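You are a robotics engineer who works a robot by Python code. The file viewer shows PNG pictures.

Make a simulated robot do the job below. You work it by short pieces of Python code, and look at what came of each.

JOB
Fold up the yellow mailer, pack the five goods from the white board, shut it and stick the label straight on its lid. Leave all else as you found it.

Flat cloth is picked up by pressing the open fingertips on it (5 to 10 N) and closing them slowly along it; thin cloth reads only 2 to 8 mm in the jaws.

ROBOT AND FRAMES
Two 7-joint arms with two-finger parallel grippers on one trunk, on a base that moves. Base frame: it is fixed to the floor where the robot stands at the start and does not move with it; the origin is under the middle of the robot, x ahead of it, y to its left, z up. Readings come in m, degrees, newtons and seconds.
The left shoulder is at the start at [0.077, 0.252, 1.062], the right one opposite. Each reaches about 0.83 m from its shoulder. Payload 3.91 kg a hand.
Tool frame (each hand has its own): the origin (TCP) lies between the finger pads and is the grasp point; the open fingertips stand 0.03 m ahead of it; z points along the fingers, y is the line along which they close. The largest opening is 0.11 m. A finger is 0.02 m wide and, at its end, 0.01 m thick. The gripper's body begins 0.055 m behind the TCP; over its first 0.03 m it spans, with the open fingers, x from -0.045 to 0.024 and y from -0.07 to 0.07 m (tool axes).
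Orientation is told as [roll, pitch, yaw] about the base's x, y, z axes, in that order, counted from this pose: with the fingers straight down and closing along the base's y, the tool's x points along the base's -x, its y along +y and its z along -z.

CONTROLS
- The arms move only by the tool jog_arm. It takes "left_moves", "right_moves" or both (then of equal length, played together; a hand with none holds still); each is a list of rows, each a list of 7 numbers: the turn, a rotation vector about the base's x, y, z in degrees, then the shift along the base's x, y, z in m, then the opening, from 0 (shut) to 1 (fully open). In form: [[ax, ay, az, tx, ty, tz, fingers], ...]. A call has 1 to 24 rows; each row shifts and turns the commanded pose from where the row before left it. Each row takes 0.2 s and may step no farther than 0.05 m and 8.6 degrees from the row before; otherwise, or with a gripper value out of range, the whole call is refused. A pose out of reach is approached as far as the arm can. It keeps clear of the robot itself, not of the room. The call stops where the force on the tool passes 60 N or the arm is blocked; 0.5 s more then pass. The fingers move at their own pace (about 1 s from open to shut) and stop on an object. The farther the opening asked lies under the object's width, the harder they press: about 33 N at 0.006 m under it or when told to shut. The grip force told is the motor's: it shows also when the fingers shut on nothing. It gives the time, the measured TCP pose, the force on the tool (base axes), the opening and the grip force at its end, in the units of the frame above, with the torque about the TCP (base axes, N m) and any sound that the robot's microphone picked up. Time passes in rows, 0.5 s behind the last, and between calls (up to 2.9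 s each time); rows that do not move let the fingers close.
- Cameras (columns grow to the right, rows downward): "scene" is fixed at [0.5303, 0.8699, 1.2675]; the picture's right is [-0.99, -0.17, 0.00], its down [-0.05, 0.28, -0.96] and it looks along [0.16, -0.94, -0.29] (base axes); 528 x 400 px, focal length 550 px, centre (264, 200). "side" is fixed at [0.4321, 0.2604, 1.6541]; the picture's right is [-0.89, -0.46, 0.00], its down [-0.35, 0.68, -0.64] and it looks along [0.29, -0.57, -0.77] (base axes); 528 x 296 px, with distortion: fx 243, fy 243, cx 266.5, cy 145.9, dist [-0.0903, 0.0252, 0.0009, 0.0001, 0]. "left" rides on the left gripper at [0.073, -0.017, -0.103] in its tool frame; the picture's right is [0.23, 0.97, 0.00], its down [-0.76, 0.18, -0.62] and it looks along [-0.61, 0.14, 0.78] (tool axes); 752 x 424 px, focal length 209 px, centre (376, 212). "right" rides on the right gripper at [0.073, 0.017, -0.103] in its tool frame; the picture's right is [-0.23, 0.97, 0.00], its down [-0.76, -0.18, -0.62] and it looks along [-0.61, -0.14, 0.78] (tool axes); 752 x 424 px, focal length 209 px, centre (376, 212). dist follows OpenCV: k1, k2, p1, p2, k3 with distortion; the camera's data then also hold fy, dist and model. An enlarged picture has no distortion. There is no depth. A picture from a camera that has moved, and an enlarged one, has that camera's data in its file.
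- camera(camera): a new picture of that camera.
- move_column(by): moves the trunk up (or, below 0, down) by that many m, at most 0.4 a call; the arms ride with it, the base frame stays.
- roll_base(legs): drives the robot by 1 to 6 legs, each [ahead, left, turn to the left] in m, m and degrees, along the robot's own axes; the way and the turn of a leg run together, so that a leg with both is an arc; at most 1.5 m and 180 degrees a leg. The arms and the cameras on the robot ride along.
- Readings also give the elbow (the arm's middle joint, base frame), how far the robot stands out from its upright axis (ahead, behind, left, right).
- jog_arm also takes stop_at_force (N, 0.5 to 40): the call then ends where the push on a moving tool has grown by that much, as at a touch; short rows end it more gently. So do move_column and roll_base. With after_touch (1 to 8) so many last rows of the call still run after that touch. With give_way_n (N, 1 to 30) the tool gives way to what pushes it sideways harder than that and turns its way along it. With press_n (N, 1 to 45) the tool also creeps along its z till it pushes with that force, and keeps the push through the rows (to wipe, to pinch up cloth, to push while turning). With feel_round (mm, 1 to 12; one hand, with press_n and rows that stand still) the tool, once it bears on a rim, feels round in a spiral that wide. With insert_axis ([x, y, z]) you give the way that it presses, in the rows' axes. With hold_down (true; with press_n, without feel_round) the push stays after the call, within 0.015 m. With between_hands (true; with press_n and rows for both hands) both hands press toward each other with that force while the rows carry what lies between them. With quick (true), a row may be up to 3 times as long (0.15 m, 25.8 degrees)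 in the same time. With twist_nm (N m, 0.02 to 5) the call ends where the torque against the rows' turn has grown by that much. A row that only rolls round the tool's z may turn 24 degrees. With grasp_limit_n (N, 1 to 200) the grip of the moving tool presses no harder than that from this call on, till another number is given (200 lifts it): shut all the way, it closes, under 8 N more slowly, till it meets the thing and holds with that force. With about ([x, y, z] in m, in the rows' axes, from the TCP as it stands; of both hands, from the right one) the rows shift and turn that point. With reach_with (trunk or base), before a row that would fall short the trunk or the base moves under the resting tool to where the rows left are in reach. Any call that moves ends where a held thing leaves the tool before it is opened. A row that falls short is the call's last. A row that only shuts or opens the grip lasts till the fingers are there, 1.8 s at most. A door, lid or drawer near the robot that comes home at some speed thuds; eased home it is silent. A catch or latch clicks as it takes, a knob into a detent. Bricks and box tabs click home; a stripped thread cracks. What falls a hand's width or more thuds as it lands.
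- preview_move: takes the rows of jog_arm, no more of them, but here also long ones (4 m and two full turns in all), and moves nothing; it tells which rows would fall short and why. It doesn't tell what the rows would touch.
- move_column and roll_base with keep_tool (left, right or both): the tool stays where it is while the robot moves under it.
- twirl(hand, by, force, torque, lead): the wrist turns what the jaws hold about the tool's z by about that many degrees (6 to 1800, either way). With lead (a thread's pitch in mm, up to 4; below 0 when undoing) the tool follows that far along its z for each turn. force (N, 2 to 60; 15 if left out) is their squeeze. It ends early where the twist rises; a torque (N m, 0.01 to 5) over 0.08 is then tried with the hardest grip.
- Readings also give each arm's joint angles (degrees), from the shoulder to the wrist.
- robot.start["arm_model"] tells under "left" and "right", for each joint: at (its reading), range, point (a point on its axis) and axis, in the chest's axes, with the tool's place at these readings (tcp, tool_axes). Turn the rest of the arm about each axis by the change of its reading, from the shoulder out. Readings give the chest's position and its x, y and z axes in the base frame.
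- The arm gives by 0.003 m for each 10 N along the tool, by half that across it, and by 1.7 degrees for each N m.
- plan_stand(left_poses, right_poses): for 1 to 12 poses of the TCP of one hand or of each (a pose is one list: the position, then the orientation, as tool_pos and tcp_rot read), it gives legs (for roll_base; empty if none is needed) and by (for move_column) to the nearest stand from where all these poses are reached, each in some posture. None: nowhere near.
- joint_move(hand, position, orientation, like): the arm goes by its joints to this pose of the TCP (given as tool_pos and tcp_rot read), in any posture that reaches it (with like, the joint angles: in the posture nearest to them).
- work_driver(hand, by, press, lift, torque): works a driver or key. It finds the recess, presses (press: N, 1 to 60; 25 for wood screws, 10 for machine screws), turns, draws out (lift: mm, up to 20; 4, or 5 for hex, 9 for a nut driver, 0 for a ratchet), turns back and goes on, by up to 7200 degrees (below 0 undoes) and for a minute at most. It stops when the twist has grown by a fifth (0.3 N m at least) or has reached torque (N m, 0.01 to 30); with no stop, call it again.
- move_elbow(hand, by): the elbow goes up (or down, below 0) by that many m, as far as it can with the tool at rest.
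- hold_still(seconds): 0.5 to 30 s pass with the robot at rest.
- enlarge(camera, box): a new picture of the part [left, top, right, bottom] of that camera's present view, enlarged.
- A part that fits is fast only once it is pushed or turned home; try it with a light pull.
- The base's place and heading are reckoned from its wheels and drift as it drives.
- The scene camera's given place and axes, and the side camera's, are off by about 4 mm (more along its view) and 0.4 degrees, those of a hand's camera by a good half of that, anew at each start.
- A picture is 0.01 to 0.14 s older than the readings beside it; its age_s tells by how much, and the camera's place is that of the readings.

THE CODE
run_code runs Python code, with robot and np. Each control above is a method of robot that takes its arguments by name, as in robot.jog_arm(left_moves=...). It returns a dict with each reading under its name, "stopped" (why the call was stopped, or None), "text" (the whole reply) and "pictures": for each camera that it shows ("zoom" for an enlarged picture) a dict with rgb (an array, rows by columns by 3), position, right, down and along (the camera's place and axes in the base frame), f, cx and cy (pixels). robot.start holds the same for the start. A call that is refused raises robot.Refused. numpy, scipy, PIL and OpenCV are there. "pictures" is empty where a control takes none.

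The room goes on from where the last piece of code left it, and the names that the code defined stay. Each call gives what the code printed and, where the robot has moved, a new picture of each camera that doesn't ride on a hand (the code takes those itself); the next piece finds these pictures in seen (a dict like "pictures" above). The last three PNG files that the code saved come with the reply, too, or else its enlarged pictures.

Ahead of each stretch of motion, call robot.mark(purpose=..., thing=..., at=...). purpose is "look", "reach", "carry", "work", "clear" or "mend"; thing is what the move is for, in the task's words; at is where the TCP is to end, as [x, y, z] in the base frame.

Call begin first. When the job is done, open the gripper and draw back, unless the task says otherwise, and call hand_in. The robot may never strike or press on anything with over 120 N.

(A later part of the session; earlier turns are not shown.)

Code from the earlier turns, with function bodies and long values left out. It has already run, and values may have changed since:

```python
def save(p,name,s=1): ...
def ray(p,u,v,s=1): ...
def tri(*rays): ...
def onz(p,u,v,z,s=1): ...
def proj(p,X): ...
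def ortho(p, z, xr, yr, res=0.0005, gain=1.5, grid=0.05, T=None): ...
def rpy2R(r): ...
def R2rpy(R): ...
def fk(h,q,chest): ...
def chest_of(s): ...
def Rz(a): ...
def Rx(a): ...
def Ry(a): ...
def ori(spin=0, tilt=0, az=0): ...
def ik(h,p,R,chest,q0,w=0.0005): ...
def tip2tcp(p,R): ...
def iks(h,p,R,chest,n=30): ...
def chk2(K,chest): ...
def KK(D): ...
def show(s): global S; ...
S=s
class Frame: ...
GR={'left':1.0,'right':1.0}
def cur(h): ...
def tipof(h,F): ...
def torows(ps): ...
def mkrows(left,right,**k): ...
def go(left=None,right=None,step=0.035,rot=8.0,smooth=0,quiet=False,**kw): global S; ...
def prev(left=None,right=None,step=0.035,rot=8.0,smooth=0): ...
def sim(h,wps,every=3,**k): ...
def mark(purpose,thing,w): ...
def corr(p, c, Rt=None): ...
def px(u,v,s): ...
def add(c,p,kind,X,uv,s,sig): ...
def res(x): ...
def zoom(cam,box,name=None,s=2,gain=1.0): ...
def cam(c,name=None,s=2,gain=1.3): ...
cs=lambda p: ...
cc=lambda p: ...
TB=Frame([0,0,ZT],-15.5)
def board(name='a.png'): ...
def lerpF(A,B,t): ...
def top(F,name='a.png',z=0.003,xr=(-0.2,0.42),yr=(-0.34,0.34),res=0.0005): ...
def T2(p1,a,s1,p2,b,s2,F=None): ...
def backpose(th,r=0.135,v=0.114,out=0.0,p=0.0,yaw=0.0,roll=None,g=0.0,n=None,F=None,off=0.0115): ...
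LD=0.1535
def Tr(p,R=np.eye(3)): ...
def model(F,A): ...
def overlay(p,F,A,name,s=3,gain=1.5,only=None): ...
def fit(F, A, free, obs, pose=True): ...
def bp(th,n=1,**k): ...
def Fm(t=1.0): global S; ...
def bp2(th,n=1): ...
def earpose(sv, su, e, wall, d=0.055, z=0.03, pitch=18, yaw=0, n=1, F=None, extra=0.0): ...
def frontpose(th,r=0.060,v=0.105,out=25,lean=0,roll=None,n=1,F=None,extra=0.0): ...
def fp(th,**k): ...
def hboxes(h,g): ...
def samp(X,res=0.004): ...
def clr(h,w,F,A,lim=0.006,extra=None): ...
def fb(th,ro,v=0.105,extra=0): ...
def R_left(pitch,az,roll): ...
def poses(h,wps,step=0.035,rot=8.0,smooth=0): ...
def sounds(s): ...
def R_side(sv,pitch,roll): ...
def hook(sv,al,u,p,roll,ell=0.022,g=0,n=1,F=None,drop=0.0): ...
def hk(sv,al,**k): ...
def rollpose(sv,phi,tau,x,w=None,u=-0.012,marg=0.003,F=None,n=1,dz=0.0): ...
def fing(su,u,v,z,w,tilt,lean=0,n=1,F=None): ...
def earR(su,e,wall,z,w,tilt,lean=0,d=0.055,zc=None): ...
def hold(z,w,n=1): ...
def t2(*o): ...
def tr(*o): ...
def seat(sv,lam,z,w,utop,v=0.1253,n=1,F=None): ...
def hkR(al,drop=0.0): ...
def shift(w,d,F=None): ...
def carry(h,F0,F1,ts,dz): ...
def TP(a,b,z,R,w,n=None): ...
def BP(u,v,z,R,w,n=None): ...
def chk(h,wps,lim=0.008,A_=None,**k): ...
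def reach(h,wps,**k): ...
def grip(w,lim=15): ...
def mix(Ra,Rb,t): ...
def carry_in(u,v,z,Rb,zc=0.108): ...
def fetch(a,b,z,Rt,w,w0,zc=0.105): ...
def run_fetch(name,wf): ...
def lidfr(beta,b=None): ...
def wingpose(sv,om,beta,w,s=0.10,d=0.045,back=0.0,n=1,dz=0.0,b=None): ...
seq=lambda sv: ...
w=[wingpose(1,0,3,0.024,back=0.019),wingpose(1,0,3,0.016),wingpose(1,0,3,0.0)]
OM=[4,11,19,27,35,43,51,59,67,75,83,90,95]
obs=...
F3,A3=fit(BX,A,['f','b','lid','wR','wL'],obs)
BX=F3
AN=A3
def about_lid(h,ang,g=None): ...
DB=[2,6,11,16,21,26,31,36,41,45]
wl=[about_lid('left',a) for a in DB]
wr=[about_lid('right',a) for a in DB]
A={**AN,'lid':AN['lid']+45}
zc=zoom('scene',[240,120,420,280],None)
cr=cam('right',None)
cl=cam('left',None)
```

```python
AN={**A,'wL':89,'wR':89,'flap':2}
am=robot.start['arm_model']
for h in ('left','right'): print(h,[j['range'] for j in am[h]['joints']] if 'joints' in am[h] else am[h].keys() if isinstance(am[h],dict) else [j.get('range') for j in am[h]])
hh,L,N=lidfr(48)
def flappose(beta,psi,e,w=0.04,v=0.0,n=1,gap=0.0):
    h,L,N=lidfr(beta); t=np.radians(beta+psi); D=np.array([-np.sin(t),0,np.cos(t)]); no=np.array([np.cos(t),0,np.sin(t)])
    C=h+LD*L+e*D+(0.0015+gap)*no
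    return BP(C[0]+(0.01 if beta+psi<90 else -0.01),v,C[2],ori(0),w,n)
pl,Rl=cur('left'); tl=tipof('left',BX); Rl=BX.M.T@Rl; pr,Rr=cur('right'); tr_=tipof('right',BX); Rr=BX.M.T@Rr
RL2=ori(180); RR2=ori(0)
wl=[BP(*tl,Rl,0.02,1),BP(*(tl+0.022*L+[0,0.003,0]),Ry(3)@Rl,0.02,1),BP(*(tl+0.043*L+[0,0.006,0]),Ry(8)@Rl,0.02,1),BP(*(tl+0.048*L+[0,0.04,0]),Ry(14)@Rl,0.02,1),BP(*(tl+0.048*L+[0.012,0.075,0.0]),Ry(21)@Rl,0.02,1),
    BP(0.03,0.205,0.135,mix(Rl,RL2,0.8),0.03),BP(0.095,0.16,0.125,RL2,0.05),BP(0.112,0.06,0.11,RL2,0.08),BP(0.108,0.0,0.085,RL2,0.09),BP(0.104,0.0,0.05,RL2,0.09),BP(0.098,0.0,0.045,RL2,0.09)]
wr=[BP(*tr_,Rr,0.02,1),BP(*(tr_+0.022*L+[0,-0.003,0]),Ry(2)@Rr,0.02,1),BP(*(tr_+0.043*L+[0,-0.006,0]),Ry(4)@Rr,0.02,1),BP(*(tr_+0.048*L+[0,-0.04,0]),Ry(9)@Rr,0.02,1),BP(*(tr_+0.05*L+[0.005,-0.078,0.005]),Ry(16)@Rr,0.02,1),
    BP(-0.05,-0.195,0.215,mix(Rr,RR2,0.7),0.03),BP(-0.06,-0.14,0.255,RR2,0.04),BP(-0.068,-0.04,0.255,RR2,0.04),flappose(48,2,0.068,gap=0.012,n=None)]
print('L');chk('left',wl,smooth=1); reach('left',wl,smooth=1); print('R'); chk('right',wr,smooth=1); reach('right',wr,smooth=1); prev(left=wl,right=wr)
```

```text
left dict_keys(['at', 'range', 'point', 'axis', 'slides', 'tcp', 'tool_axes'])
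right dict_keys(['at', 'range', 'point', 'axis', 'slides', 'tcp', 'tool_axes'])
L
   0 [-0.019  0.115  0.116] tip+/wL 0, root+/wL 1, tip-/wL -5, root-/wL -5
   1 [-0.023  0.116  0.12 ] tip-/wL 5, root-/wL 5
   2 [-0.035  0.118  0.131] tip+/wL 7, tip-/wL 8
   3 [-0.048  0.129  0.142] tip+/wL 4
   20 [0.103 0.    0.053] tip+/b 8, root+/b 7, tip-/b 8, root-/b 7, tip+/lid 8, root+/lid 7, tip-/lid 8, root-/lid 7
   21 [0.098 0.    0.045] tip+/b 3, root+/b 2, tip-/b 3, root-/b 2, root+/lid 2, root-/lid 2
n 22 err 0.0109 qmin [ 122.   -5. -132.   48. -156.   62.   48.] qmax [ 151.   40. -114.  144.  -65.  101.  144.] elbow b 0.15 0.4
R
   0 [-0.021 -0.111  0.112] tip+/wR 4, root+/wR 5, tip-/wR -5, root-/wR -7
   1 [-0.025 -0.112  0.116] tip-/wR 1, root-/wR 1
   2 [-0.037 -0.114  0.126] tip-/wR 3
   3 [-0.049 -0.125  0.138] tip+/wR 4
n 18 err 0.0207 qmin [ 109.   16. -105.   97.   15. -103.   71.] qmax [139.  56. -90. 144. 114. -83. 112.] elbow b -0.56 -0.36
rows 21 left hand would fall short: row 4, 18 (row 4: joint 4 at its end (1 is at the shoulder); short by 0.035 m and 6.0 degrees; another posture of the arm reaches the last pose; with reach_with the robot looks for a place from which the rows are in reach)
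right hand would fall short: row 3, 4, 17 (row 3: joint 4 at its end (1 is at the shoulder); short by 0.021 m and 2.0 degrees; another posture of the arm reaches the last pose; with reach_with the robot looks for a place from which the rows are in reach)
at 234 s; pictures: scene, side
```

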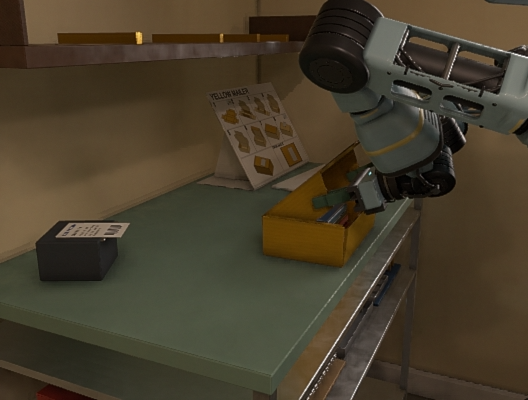

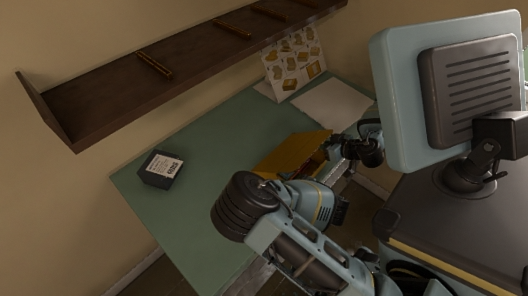

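```python
print(am['left']['range'],am['right']['range']); print(chest_of(S)); print([l for l in S['text'].split('\n') if l.startswith(('trunk','chest','stands'))])
def reach2(h,wps,dch,**k):
    q=np.array(S[h+'_joint angles']); ch=chest_of(S); ch=(ch[0]+TB.M@np.array(dch),)+tuple(ch[1:]); Q=[];E=[];D=[]
    for p,R,g in poses(h,wps,**k):
        for _ in range(2): q,e,a,pts=ik(h,p,R,ch,q,w=0.003)
        Q.append(q.copy()); E.append(e)
    Q=np.array(Q); print(h,'err',np.round(E,3).max(),'J4',np.round(Q[:,3]),'qmin',np.round(Q.min(0)),'qmax',np.round(Q.max(0)))
for d in ([0,0,0],[-0.012,0,0.08],[-0.05,0,0]):
    print(d); reach2('left',wl,d,smooth=1); reach2('right',wr,d,smooth=1)
```

```text
[[-66.0, 170.0], [-23.0, 147.0], [-147.0, 147.0], [2.0, 144.0], [-164.0, 164.0], [-115.0, 115.0], [-172.0, 172.0]] [[-66.0, 170.0], [-23.0, 147.0], [-147.0, 147.0], [2.0, 144.0], [-164.0, 164.0], [-115.0, 115.0], [-172.0, 172.0]]
(array([ 0.1489, -0.0923,  1.1711]), array([[ 0.8801,  0.2618,  0.3962],
       [-0.2387,  0.9651, -0.1076],
       [-0.4105,  0.0002,  0.9118]]))
['trunk travel left (down, up): [-0.422, 0.092]', 'stands out: [0.482, 0.281, 0.38, 0.495]', 'chest position: [0.1489, -0.0923, 1.1711]', 'chest axes: [[0.8801, -0.2387, -0.4105], [0.2618, 0.9651, 0.0002], [0.3962, -0.1076, 0.9118]]']
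[0, 0, 0]
left err 0.011 J4 [137. 138. 141. 144. 144. 144. 139. 133. 125. 117. 108.  98.  87.  75.  70.  64.  58.  53.  49.  48.  49.  51.] qmin [ 122.   -6. -132.   48. -156.   61.   48.] qmax [ 152.   39. -115.  144.  -64.  101.  144.]
right err 0.021 J4 [140. 141. 144. 144. 144. 144. 143. 138. 132. 126. 120. 114. 108. 106. 104. 101.  99.  97.] qmin [ 109.   16. -114.   97.   15. -103.   68.] qmax [147.  54. -98. 144. 119. -78. 114.]
[-0.012, 0, 0.08]
left err 0.0 J4 [128. 129. 133. 137. 140. 140. 135. 129. 122. 114. 105.  95.  84.  71.  65.  59.  52.  45.  39.  36.  37.  39.] qmin [ 113.  -11. -141.   36. -164.   47.   43.] qmax [ 148.   30. -122.  140.  -63.  100.  149.]
right err 0.0 J4 [132. 133. 136. 140. 143. 143. 141. 137. 133. 127. 122. 117. 111. 109. 107. 105. 102. 100.] qmin [ 101.   17. -112.  100.    3.  -98.   72.] qmax [127.  55. -89. 143. 103. -81. 114.]
[-0.05, 0, 0]
left err 0.008 J4 [129. 130. 133. 136. 138. 135. 130. 122. 114. 106.  95.  85.  72.  57.  49.  40.  28.  11.  11.  11.  11.  11.] qmin [ 113.  -20. -134.   11. -157.   58.   27.] qmax [ 151.   36. -115.  138.  -63.   91.  140.]
right err 0.0 J4 [132. 133. 135. 138. 140. 137. 133. 128. 122. 116. 109. 103.  96.  95.  93.  90.  88.  86.] qmin [ 110.   13. -103.   86.   17. -104.   65.] qmax [131.  54. -83. 140. 106. -85. 107.]
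at 234 s; pictures: none, as the robot has not moved
```

```python
RL2=ori(180,17,-90)
def paths():
    pl,Rl=cur('left'); tl=tipof('left',BX); Rl=BX.M.T@Rl; pr,Rr=cur('right'); tr_=tipof('right',BX); Rr=BX.M.T@Rr
    wl=[BP(*tl,Rl,0.02,1),BP(*(tl+0.022*L+[0,0.003,0]),Ry(3)@Rl,0.02,1),BP(*(tl+0.043*L+[0,0.006,0]),Ry(8)@Rl,0.02,1),BP(*(tl+0.047*L+[0,0.04,0]),Ry(14)@Rl,0.02,1),BP(*(tl+0.046*L+[0.012,0.075,0.0]),Ry(21)@Rl,0.02,1),
        BP(0.03,0.195,0.125,mix(Rl,RL2,0.8),0.03),BP(0.095,0.15,0.12,RL2,0.05),BP(0.11,0.06,0.11,RL2,0.07),BP(0.108,0.005,0.09,RL2,0.075),BP(0.104,0.0,0.058,RL2,0.075),BP(0.098,0.0,0.052,RL2,0.075)]
    wr=[BP(*tr_,Rr,0.02,1),BP(*(tr_+0.022*L+[0,-0.004,0]),Ry(2)@Rr,0.02,1),BP(*(tr_+0.043*L+[0,-0.007,0]),Ry(4)@Rr,0.02,1),BP(*(tr_+0.047*L+[0,-0.042,0]),Ry(10)@Rr,0.02,1),BP(*(tr_+0.047*L+[0.008,-0.08,0.005]),Ry(18)@Rr,0.02,1),
        BP(-0.04,-0.195,0.2,mix(Rr,RR2,0.7),0.03),BP(-0.055,-0.15,0.25,RR2,0.04),BP(-0.068,-0.04,0.255,RR2,0.04),flappose(48,2,0.068,gap=0.012,n=None)]
    return wl,wr
wl,wr=paths()
print('L');chk('left',wl,smooth=1); print('R'); chk('right',wr,smooth=1)
for d in ([-0.04,0,0],[-0.045,0,0]):
    reach2('left',wl,d,smooth=1); reach2('right',wr,d,smooth=1)
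```

```text
L
   0 [-0.019  0.115  0.116] tip+/wL 0, root+/wL 1, tip-/wL -5, root-/wL -5
   1 [-0.023  0.116  0.12 ] tip-/wL 5, root-/wL 5
   2 [-0.035  0.118  0.131] tip+/wL 7, tip-/wL 8
   3 [-0.048  0.129  0.142] tip+/wL 4
   19 [0.103 0.001 0.064] root-/b 8, root-/lid 8
   20 [0.098 0.    0.052] tip+/b 3, root+/b 7, tip-/b 4, root-/b 2, tip+/lid 3, root+/lid 7, root-/lid 2
R
   0 [-0.021 -0.111  0.112] tip+/wR 4, root+/wR 5, tip-/wR -5, root-/wR -7
   1 [-0.025 -0.112  0.116] tip-/wR 1, root-/wR 1
   2 [-0.037 -0.115  0.126] tip-/wR 4
   3 [-0.049 -0.126  0.138] tip+/wR 3
left err 0.0 J4 [131. 132. 135. 138. 139. 137. 132. 125. 118. 109. 100.  89.  77.  65.  59.  55.  50.  46.  43.  43.  45.] qmin [ 118.   -0. -133.   43. -157.   50.   35.] qmax [ 151.   41. -110.  139.  -56.   93.  140.]
right err 0.0 J4 [134. 135. 137. 140. 141. 138. 133. 128. 123. 117. 111. 105.  98.  97.  96.  94.  92.  90.  88.] qmin [ 110.   14. -104.   88.   17. -104.   65.] qmax [131.  54. -83. 141. 107. -85. 108.]
left err 0.0 J4 [130. 131. 134. 137. 139. 136. 131. 124. 117. 108.  98.  88.  76.  63.  57.  53.  47.  43.  39.  39.  42.] qmin [ 118.   -1. -133.   39. -157.   50.   33.] qmax [ 151.   41. -110.  139.  -56.   92.  140.]
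right err 0.0 J4 [133. 134. 136. 139. 140. 137. 132. 127. 121. 116. 110. 103.  97.  96.  95.  93.  91.  89.  87.] qmin [ 110.   14. -103.   87.   17. -104.   64.] qmax [131.  54. -83. 140. 107. -84. 107.]
at 234 s; pictures: none, as the robot has not moved
```

```python
d=TB.M@np.array([0.04,0,0])
wl=[(cur('left')[0]+d*t+[0,0,0.002],cur('left')[1],0,1) for t in (0.15,0.5,0.85,1)]; wr=[(cur('right')[0]+d*t,cur('right')[1],0,1) for t in (0.15,0.5,0.85,1)]
mark('carry','yellow mailer',wr[-1]); go(left=wl,right=wr)
BX=Frame(BX.o+d,BX.yaw)
wl,wr=paths(); prev(left=wl,right=wr)
zc=zoom('scene',[230,120,410,280],None); overlay(zc,BX,AN,'b.png',s=2)
```

```text
t 235.3 stopped: None
l pos [0.6098, -0.1179, 0.9874] rot [7.8, 67.9, 175.1] F [0.8, 2.5, 4.3] M [0.22, 0.0, 0.31] w 0.0018 g 32.8 q [ 136.   14. -133.  131. -156.   92.  140.] el [0.55 0.12 1.27]
r pos [0.5524, -0.3348, 0.9868] rot [9.4, -59.7, -26.6] F [-2.8, -3.3, -1.2] M [0.09, -0.21, -0.01] w 0.0023 g 33.5 q [ 111.   37. -103.  134.   18.  -93.  108.] el [ 0.33 -0.58  1.14]
rows 20 every row is in reach
at 235 s; pictures: scene, side, b.png
```

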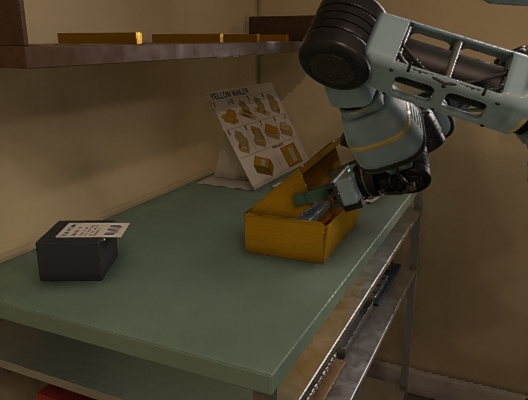

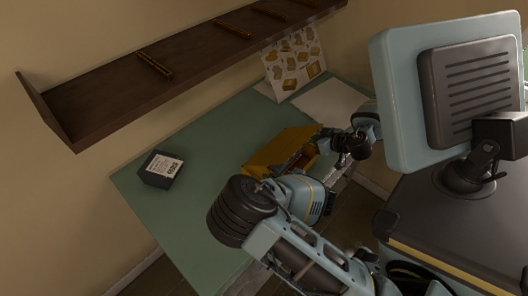

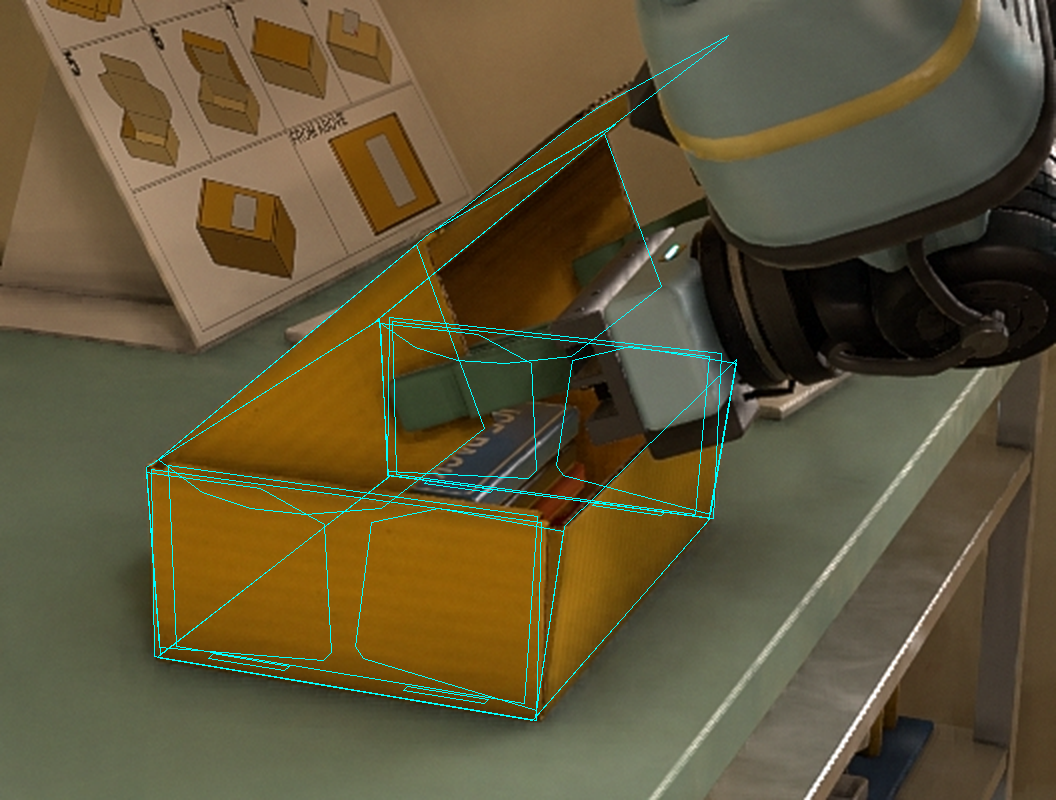

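```python
COMP={'left':True}
mark('clear','yellow mailer: wings',wr[4]); go(left=wl[:1],right=wr[:1]); COMP={}
zc=zoom('scene',[230,120,410,280],None); cl=cam('left',None); cr=cam('right',None); overlay(zc,BX,AN,'b.png',s=2); overlay(cl,BX,AN,'a.png',s=2); overlay(cr,BX,AN,'c.png',s=2)
```

```text
t 236.0 stopped: None
l pos [0.6086, -0.1184, 0.9883] rot [8.2, 67.4, 175.0] F [-0.5, -0.2, -0.3] M [-0.02, -0.03, 0.01] w 0.0202 g 0.1 q [ 137.   15. -133.  132. -156.   91.  140.] el [0.55 0.13 1.27]
r pos [0.5527, -0.3345, 0.9872] rot [8.8, -59.2, -26.1] F [0.4, 0.8, 0.0] M [0.01, -0.02, -0.02] w 0.02 g 0.1 q [ 111.   37. -103.  134.   19.  -93.  107.] el [ 0.33 -0.59  1.14]
at 236 s; pictures: scene, side, b.png, a.png, c.png
```

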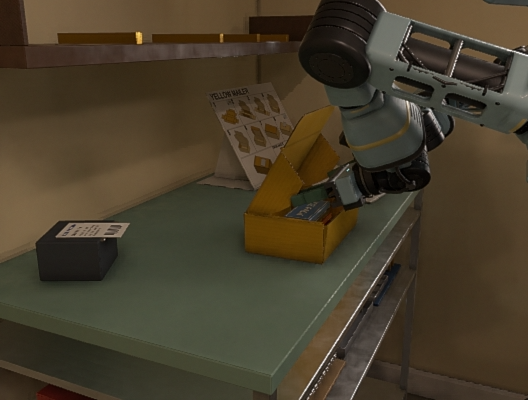

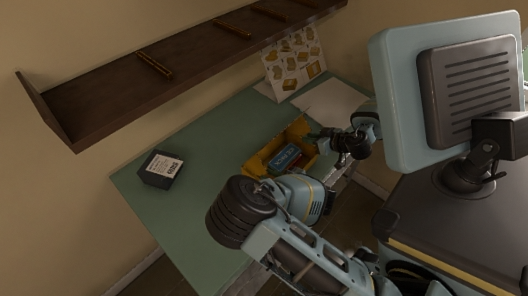

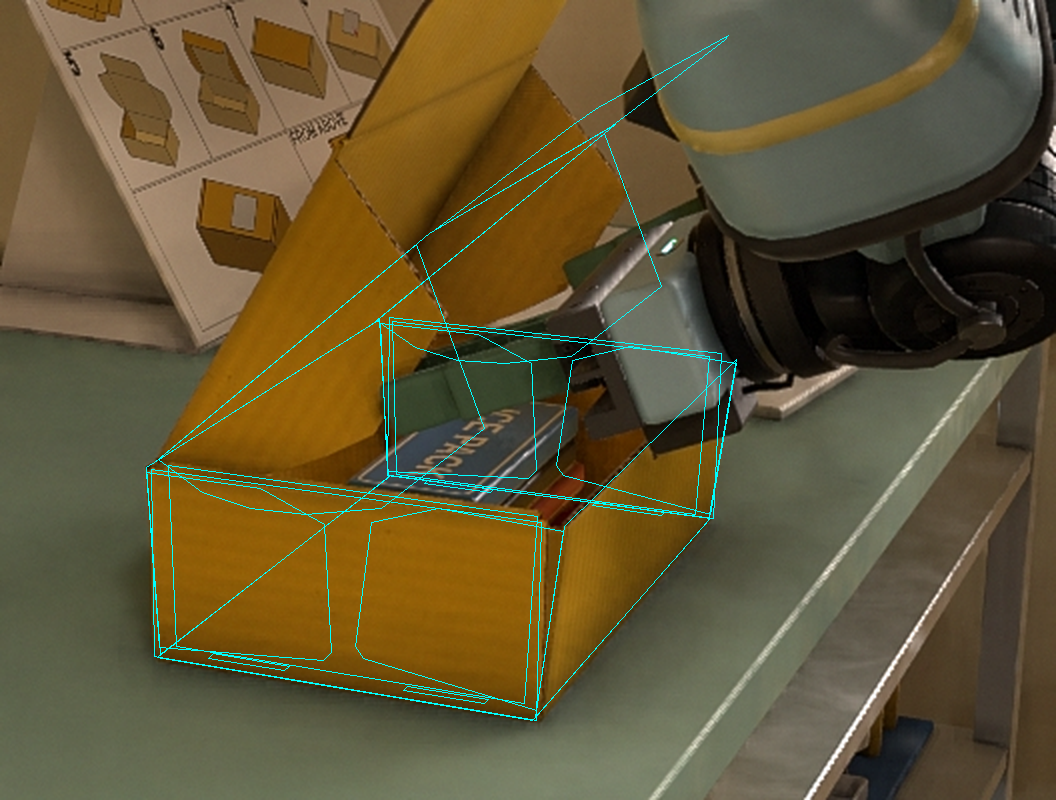

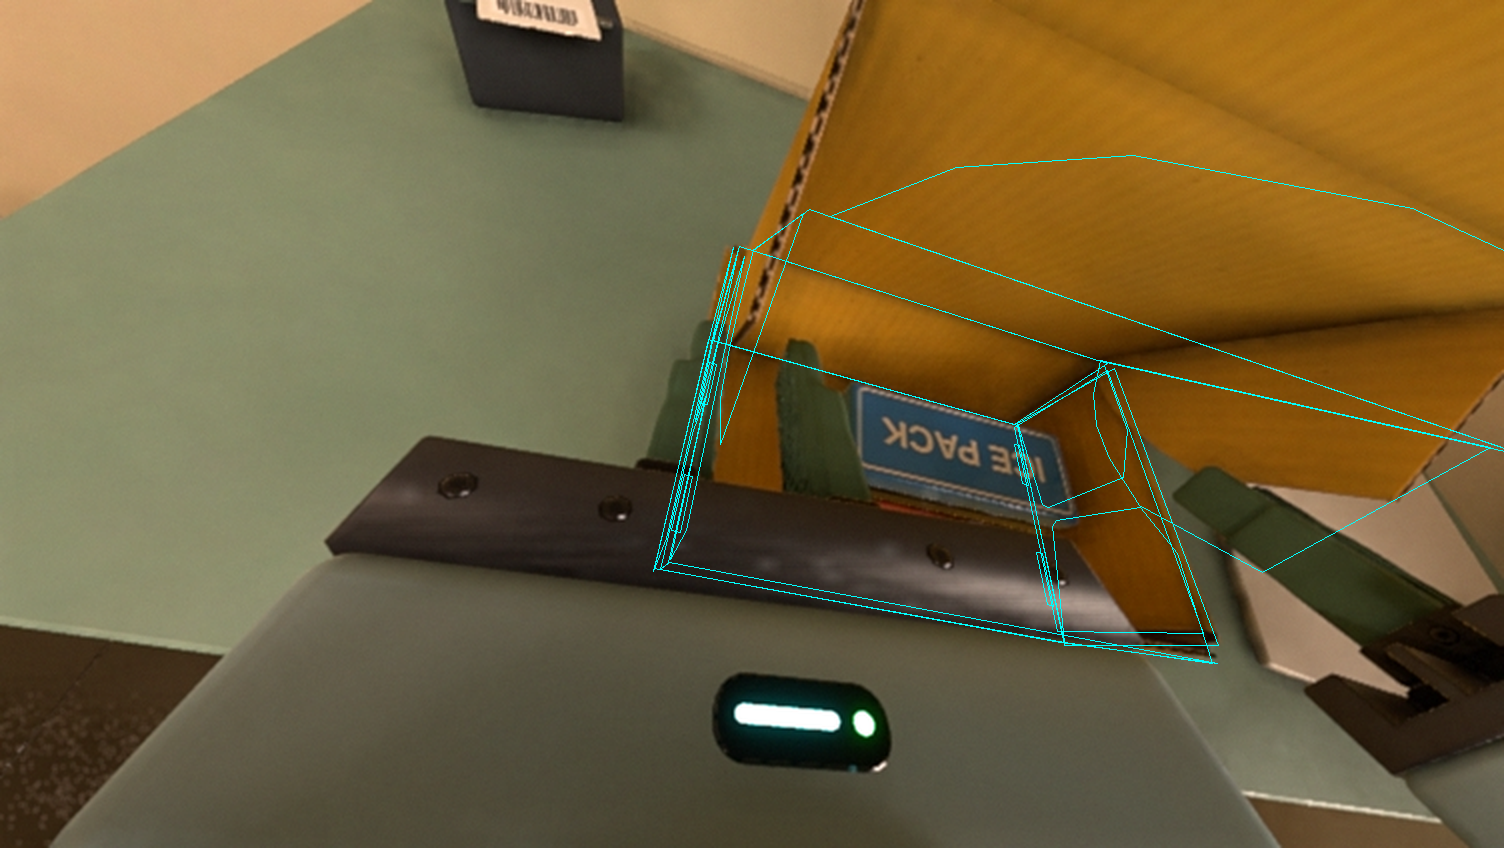

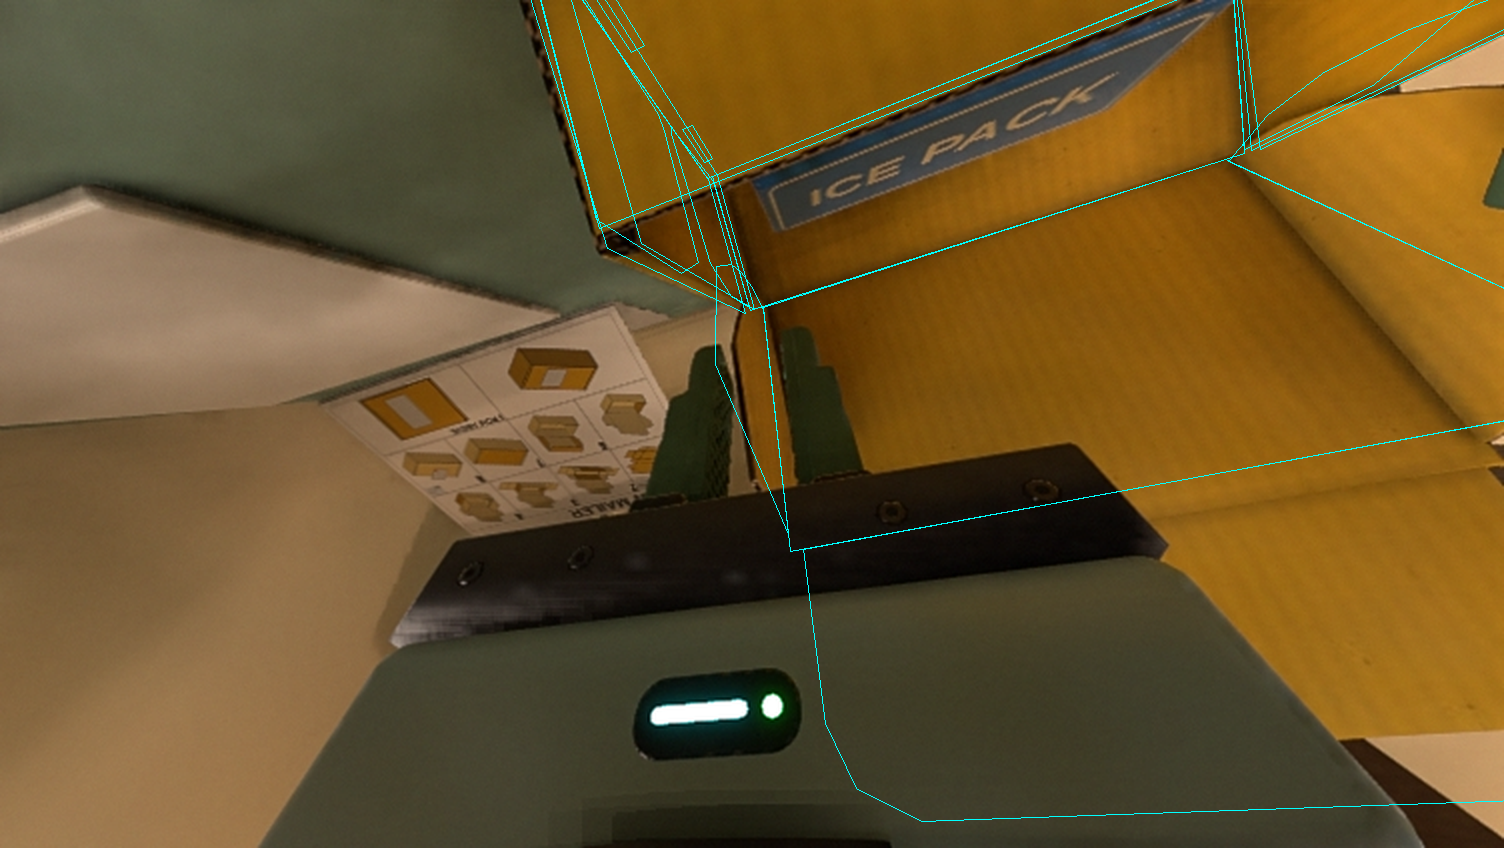

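```python
A={**AN,'lid':32}
obs=[(zc,2,'oL',0,(157,657)),(zc,2,'oL',3,(540,721)),(zc,2,'f',1,(563,527)),(zc,2,'b',1,(150,466)),(zc,2,'wL',6,(335,158)),(zc,2,'wL',5,(440,310)),(zc,2,'wR',6,(530,66)),(zc,2,'wR',5,(623,190)),(zc,2,'lid',1,(335,140)),(zc,2,'f',3,(712,519)),
(cl,2,'wL',5,(750,325)),(cl,2,'wR',5,(1410,498)),(cr,2,'f',2,(600,238)),(cr,2,'lid',1,(1500,462)),(cr,2,'wL',0,(1232,160))]
F3,A3=fit(BX,A,['f','b','lid','wR','wL'],obs); print(BX.l(F3.o),F3.yaw-BX.yaw)
overlay(zc,F3,A3,'b.png',s=2); overlay(cl,F3,A3,'a.png',s=2); z=zoom('scene',[240,190,300,230],'c.png',gain=2.2)
```

```text
res mm [ 0.4  1.   1.4  0.1  1.1 -0.7 -1.2  1.6 -1.9  0.9  2.   3.5 -3.2 -1.   2.5 -2.   1.2  2.3 -2.8  0.3 -0.3  0.6 -0.6  3.8  1.7 -0.4 -3.1 -0.5  2.6 -0.3]
pose [ 0.6661 -0.0632  0.    ] 1.63 {'f': 85.0, 'b': 85.2, 'lid': 34.6, 'wR': 78.0, 'wL': 86.6}
[-0.0005  0.0007  0.    ] 0.9722166898779356
at 236 s; pictures: b.png, a.png, c.png
```

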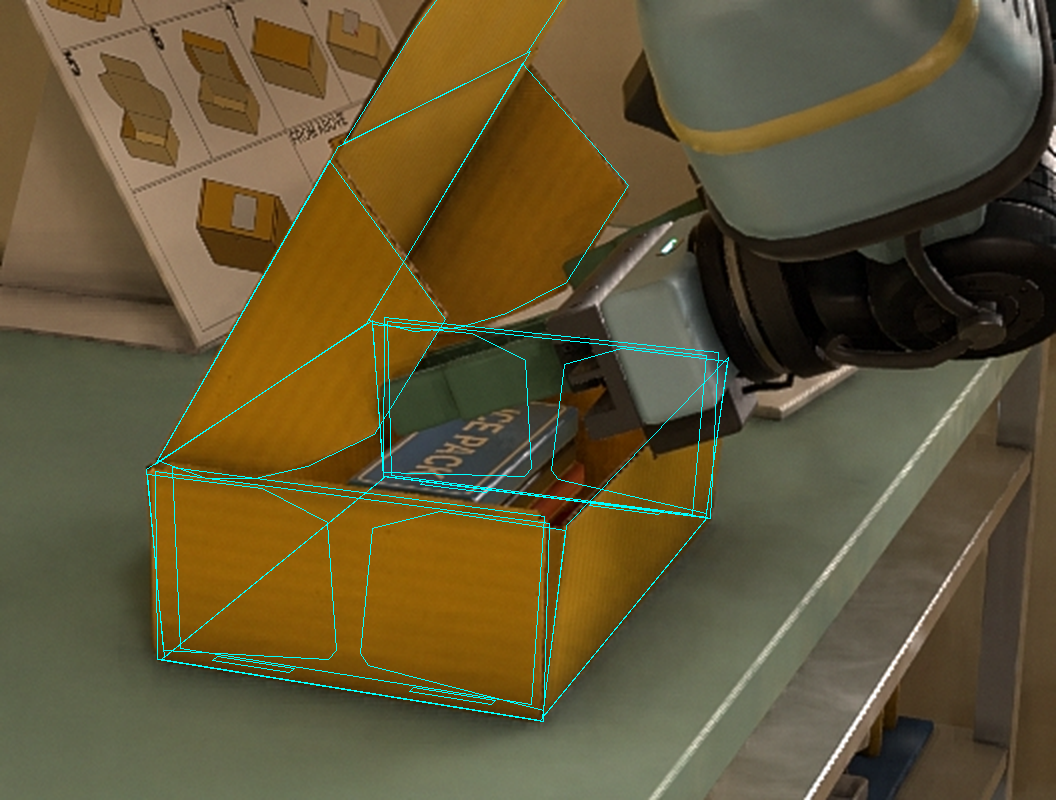

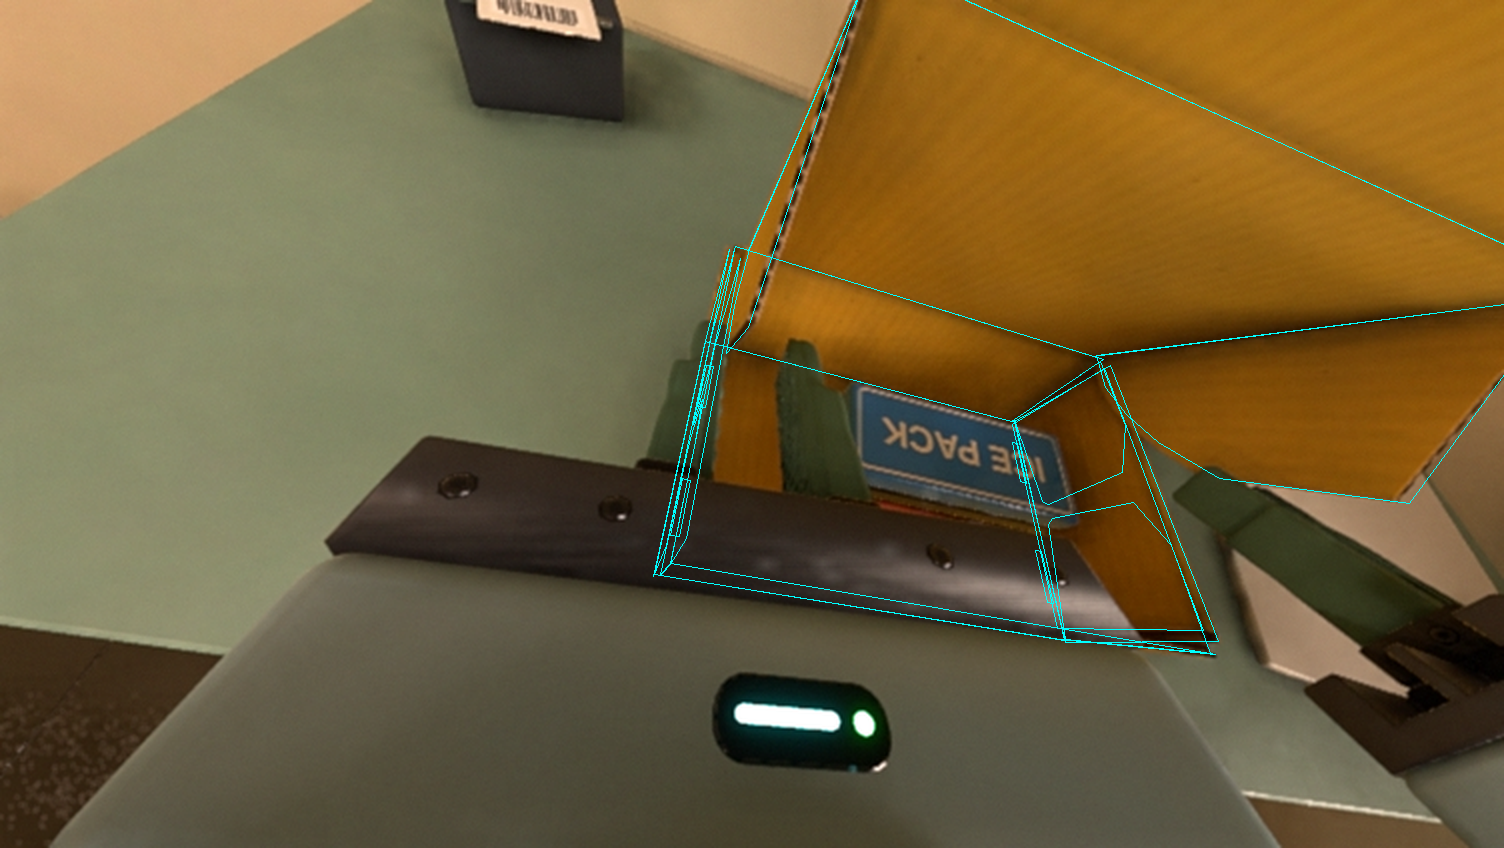

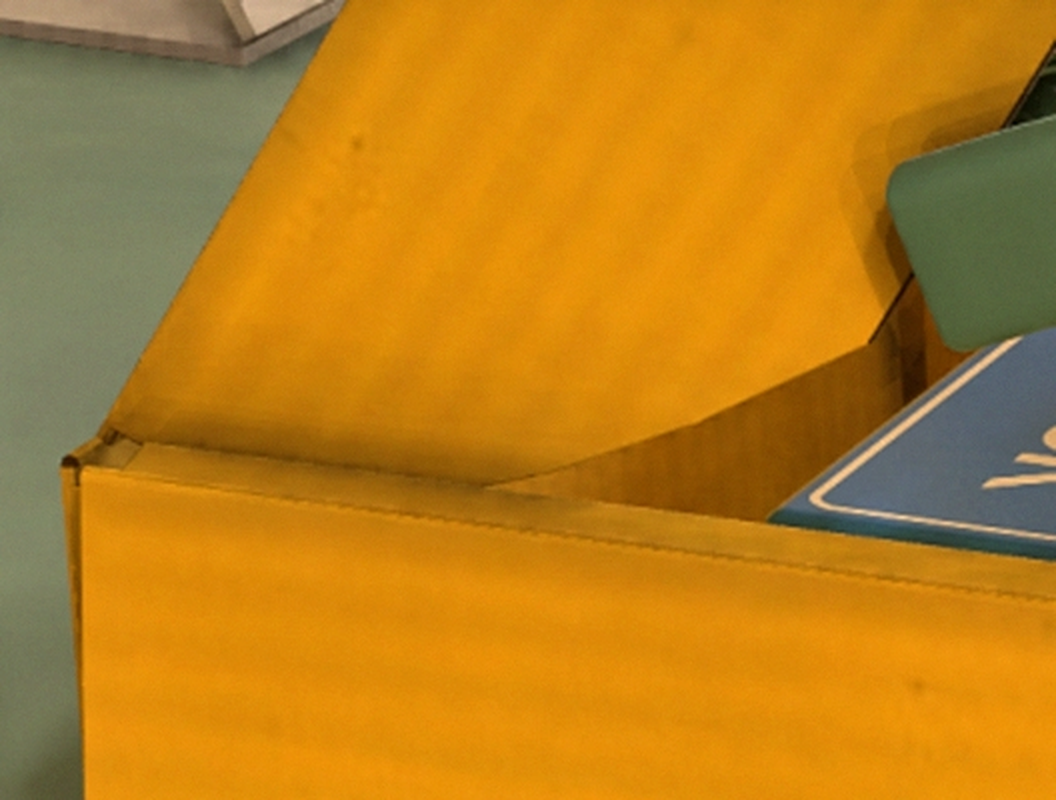

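```python
BX=Frame(F3.o,F3.yaw-0.5); AN={**A3,'wR':83,'wL':86}
z=zoom('right',[340,110,420,200],'c.png',gain=2.5)
RL2=ori(180,17,-90); RR2=ori(0)
pl,Rl=cur('left'); tl=tipof('left',BX); Rl=BX.M.T@Rl; pr,Rr=cur('right'); tr_=tipof('right',BX); Rr=BX.M.T@Rr
wl=[BP(*(tl+[-0.014,0.004,0]),Ry(2)@Rl,0.02,1),BP(*(tl+[-0.026,0.012,0.002]),Ry(6)@Rl,0.02,1),BP(*(tl+[-0.028,0.045,0.006]),Ry(13)@Rl,0.02,1),BP(*(tl+[-0.016,0.078,0.01]),Ry(21)@Rl,0.02,1),
    BP(0.035,0.2,0.12,mix(Rl,RL2,0.8),0.03),BP(0.105,0.155,0.115,RL2,0.05),BP(0.116,0.06,0.105,RL2,0.07),BP(0.112,0.005,0.08,RL2,0.075),BP(0.106,0.0,0.056,RL2,0.075),BP(0.101,0.0,0.052,RL2,0.075)]
wr=[BP(*(tr_+[-0.014,-0.007,0]),Ry(2)@Rr,0.02,1),BP(*(tr_+[-0.026,-0.016,0.003]),Ry(6)@Rr,0.02,1),BP(*(tr_+[-0.028,-0.048,0.012]),Ry(13)@Rr,0.02,1),BP(*(tr_+[-0.02,-0.082,0.035]),Ry(21)@Rr,0.02,1),
    BP(-0.025,-0.195,0.22,mix(Rr,RR2,0.75),0.03),BP(-0.012,-0.155,0.282,RR2,0.04),BP(-0.008,-0.05,0.287,RR2,0.04),flappose(30,2,0.066,gap=0.014,v=-0.01,n=None)]
print('L');chk('left',wl,smooth=1); reach('left',wl,smooth=1); print('R'); chk('right',wr,smooth=1); reach('right',wr,smooth=1); prev(left=wl,right=wr)
```

```text
L
   0 [-0.018  0.113  0.117] tip-/wL -0, root-/wL 8
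   1 [-0.031  0.118  0.118] tip-/wL 7
   19 [ 0.101 -0.     0.052] tip+/b 4, root+/b 8, tip-/b 6, root-/b 4, tip+/lid 4, root+/lid 7, root-/lid 4, sbox/lid 4
n 20 err 0.0 qmin [ 119.   -0. -133.   42. -156.   47.   33.] qmax [ 151.   41. -112.  138.  -55.   91.  140.] elbow b 0.17 0.4
R
   0 [-0.02  -0.111  0.113] tip-/wR -2
n 18 err 0.0 qmin [ 111.    9. -103.   69.   19. -107.   56.] qmax [133.  53. -83. 138. 105. -84. 107.] elbow b -0.55 -0.32
rows 19 every row is in reach
at 236 s; pictures: scene, side, c.png
```

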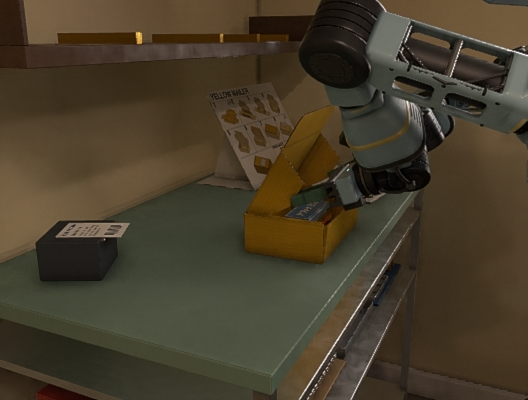

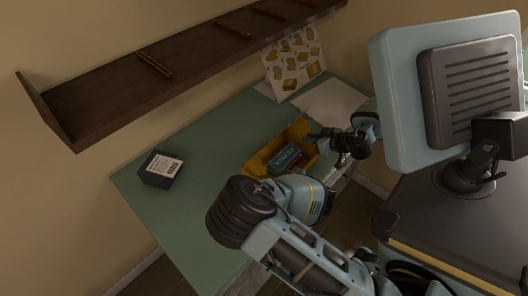

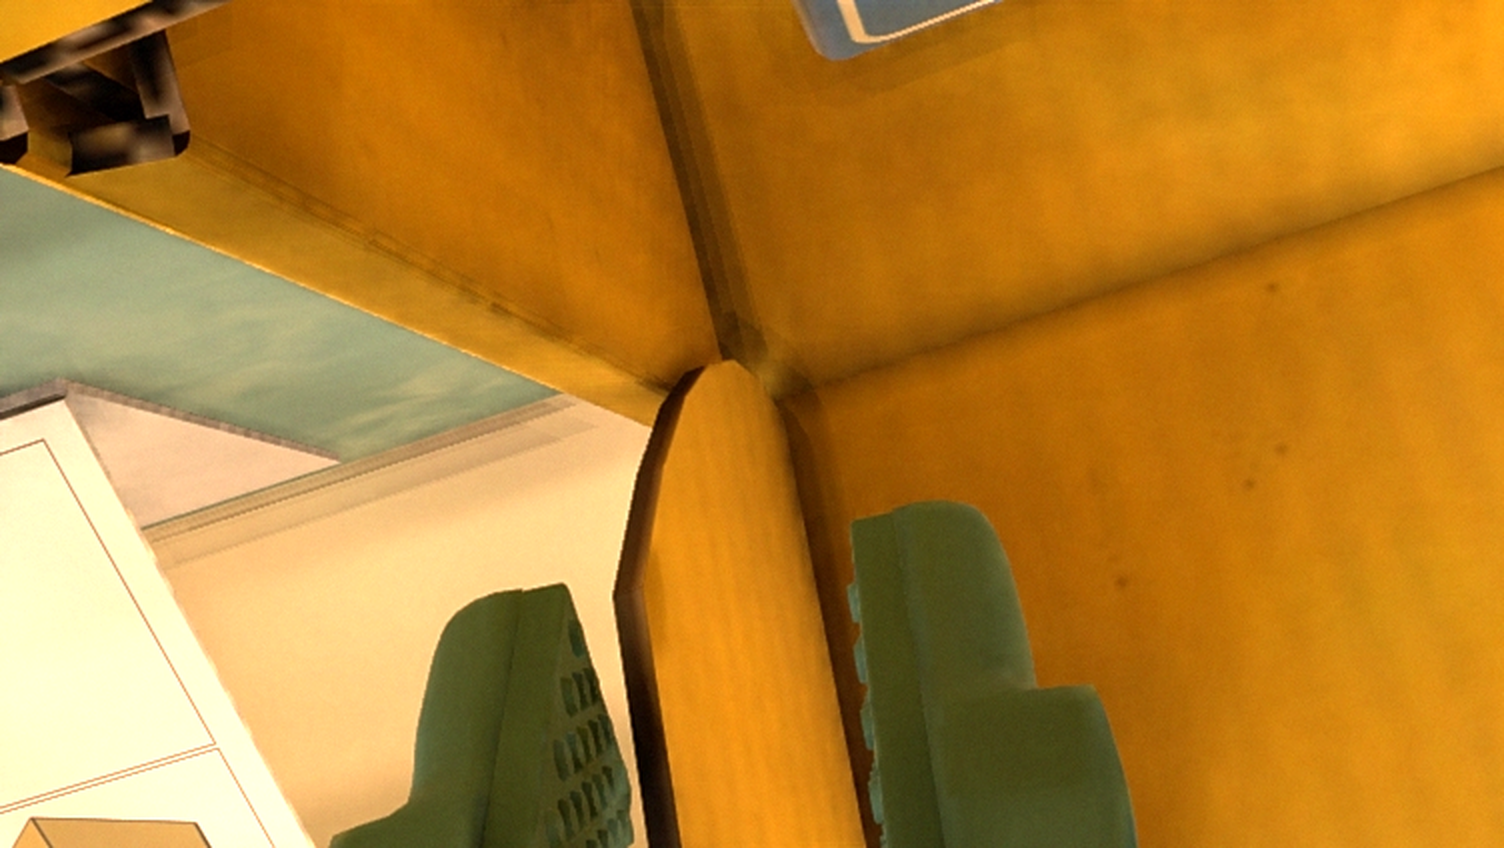

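```python
import inspect
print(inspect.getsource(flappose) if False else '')
for h,w in (('left',wl),('right',wr)):
    print(h,len(w))
    for p in w: print('  ',p if not isinstance(p,(list,tuple)) else [np.round(x,3).tolist() if isinstance(x,np.ndarray) and x.ndim==1 else ('R' if isinstance(x,np.ndarray) else x) for x in p])
print(AN)
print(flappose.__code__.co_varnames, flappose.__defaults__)
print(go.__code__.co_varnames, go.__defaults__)
zoom('side',[230,80,390,220],'a.png'); zoom('scene',[230,120,410,280],'b.png')
```

```text
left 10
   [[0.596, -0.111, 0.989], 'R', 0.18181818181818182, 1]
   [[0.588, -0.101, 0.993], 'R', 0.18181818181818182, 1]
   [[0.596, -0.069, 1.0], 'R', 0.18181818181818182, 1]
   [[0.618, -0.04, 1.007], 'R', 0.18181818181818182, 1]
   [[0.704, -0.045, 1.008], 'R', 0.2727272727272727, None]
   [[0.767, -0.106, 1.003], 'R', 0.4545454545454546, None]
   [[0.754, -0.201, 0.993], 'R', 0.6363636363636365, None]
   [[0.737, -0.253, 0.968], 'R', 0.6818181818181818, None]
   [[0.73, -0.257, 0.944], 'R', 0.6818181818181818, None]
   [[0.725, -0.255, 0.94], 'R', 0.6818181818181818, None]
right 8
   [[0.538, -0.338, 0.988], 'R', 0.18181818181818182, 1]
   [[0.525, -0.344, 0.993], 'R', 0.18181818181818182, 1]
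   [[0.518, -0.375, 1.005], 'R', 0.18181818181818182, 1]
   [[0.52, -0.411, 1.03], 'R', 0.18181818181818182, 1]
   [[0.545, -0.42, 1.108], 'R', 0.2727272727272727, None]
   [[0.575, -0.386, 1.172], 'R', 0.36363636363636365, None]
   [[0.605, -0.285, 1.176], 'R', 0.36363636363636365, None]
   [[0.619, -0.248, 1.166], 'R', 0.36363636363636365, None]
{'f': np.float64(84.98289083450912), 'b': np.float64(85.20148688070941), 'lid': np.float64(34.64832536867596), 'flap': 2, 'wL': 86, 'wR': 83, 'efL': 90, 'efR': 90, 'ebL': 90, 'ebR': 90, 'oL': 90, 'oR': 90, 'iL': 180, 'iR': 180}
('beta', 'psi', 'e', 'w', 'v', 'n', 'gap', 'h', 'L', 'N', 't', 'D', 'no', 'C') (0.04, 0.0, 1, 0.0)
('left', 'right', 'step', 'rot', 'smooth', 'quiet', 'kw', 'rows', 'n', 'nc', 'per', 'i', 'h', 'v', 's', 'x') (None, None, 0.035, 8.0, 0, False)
at 236 s; pictures: a.png, b.png
```

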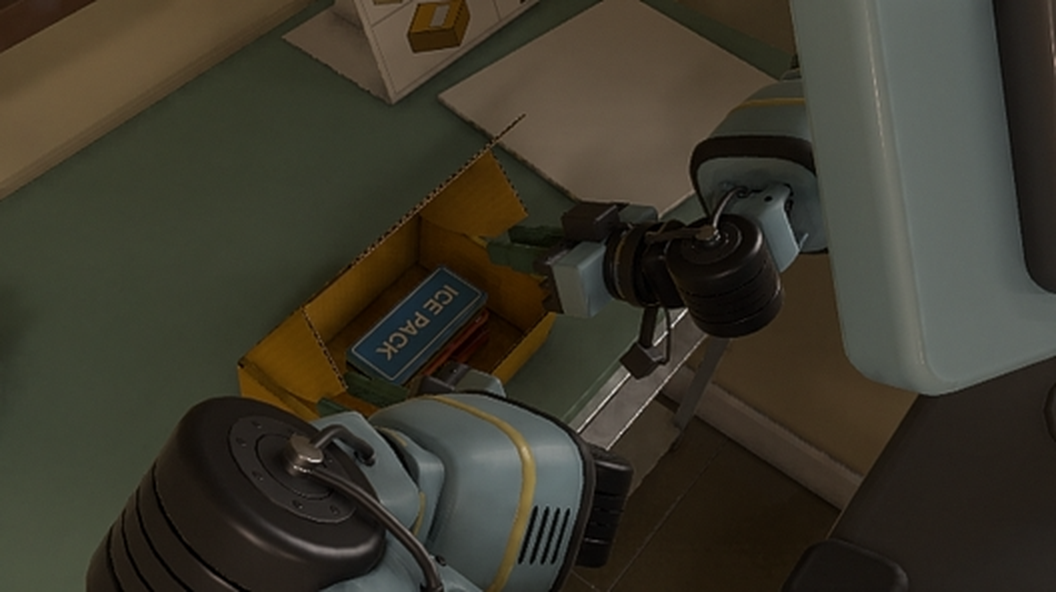

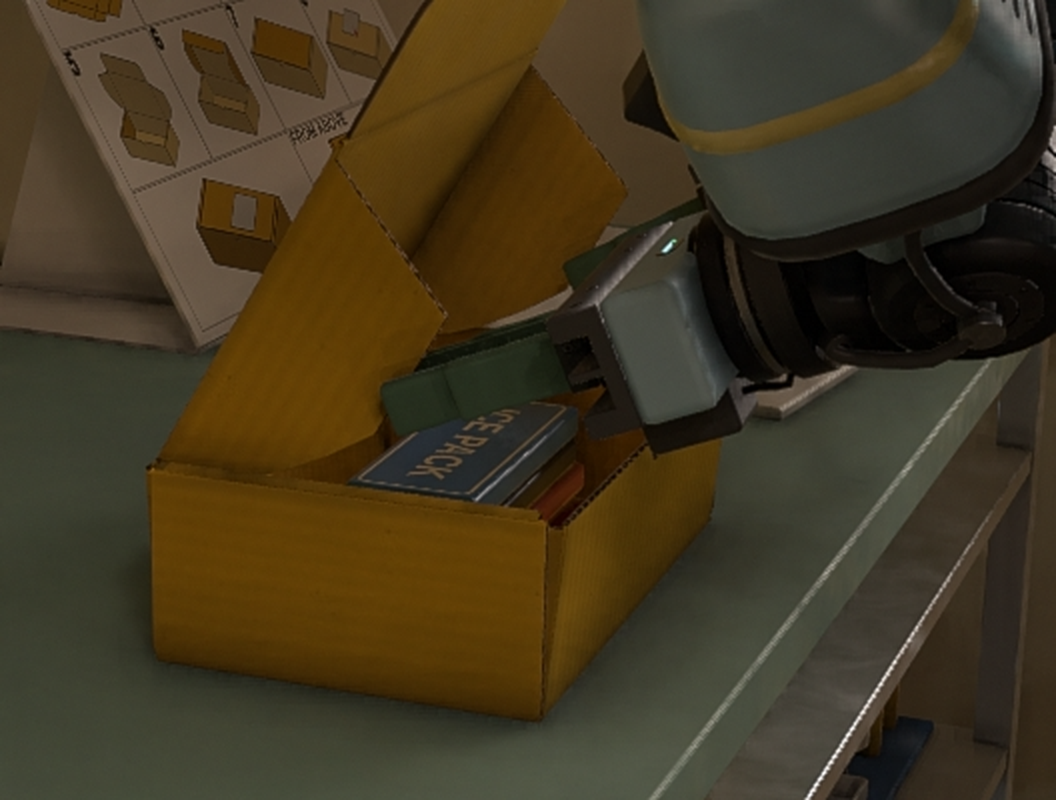

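```python
mark('reach','tuck flap of the yellow mailer',wr[-1])
go(left=wl,right=wr,smooth=1)
print(tipof('left',BX),tipof('right',BX))
zoom('side',[230,60,390,200],'a.png'); zoom('scene',[230,70,430,280],'b.png')
```

```text
t 240.4 stopped: None
l pos [0.7254, -0.2542, 0.9406] rot [17.1, 0.1, 165.6] F [0.3, 0.2, -0.8] M [0.02, -0.02, 0.01] w 0.0753 g 0.0 q [ 118.    1. -109.   45.  -60.   68.   38.] el [0.55 0.04 1.17]
r pos [0.6191, -0.2483, 1.1656] rot [-0.2, -0.3, -14.5] F [-0.2, 0.4, 0.2] M [0.01, 0.01, 0.01] w 0.0401 g 0.1 q [ 135.   10.  -87.   70.  106. -103.   62.] el [ 0.4  -0.45  1.28]
[0.1011 0.0013 0.0524] [-0.0032 -0.0107  0.2761]
at 240 s; pictures: scene, side, a.png, b.png
```

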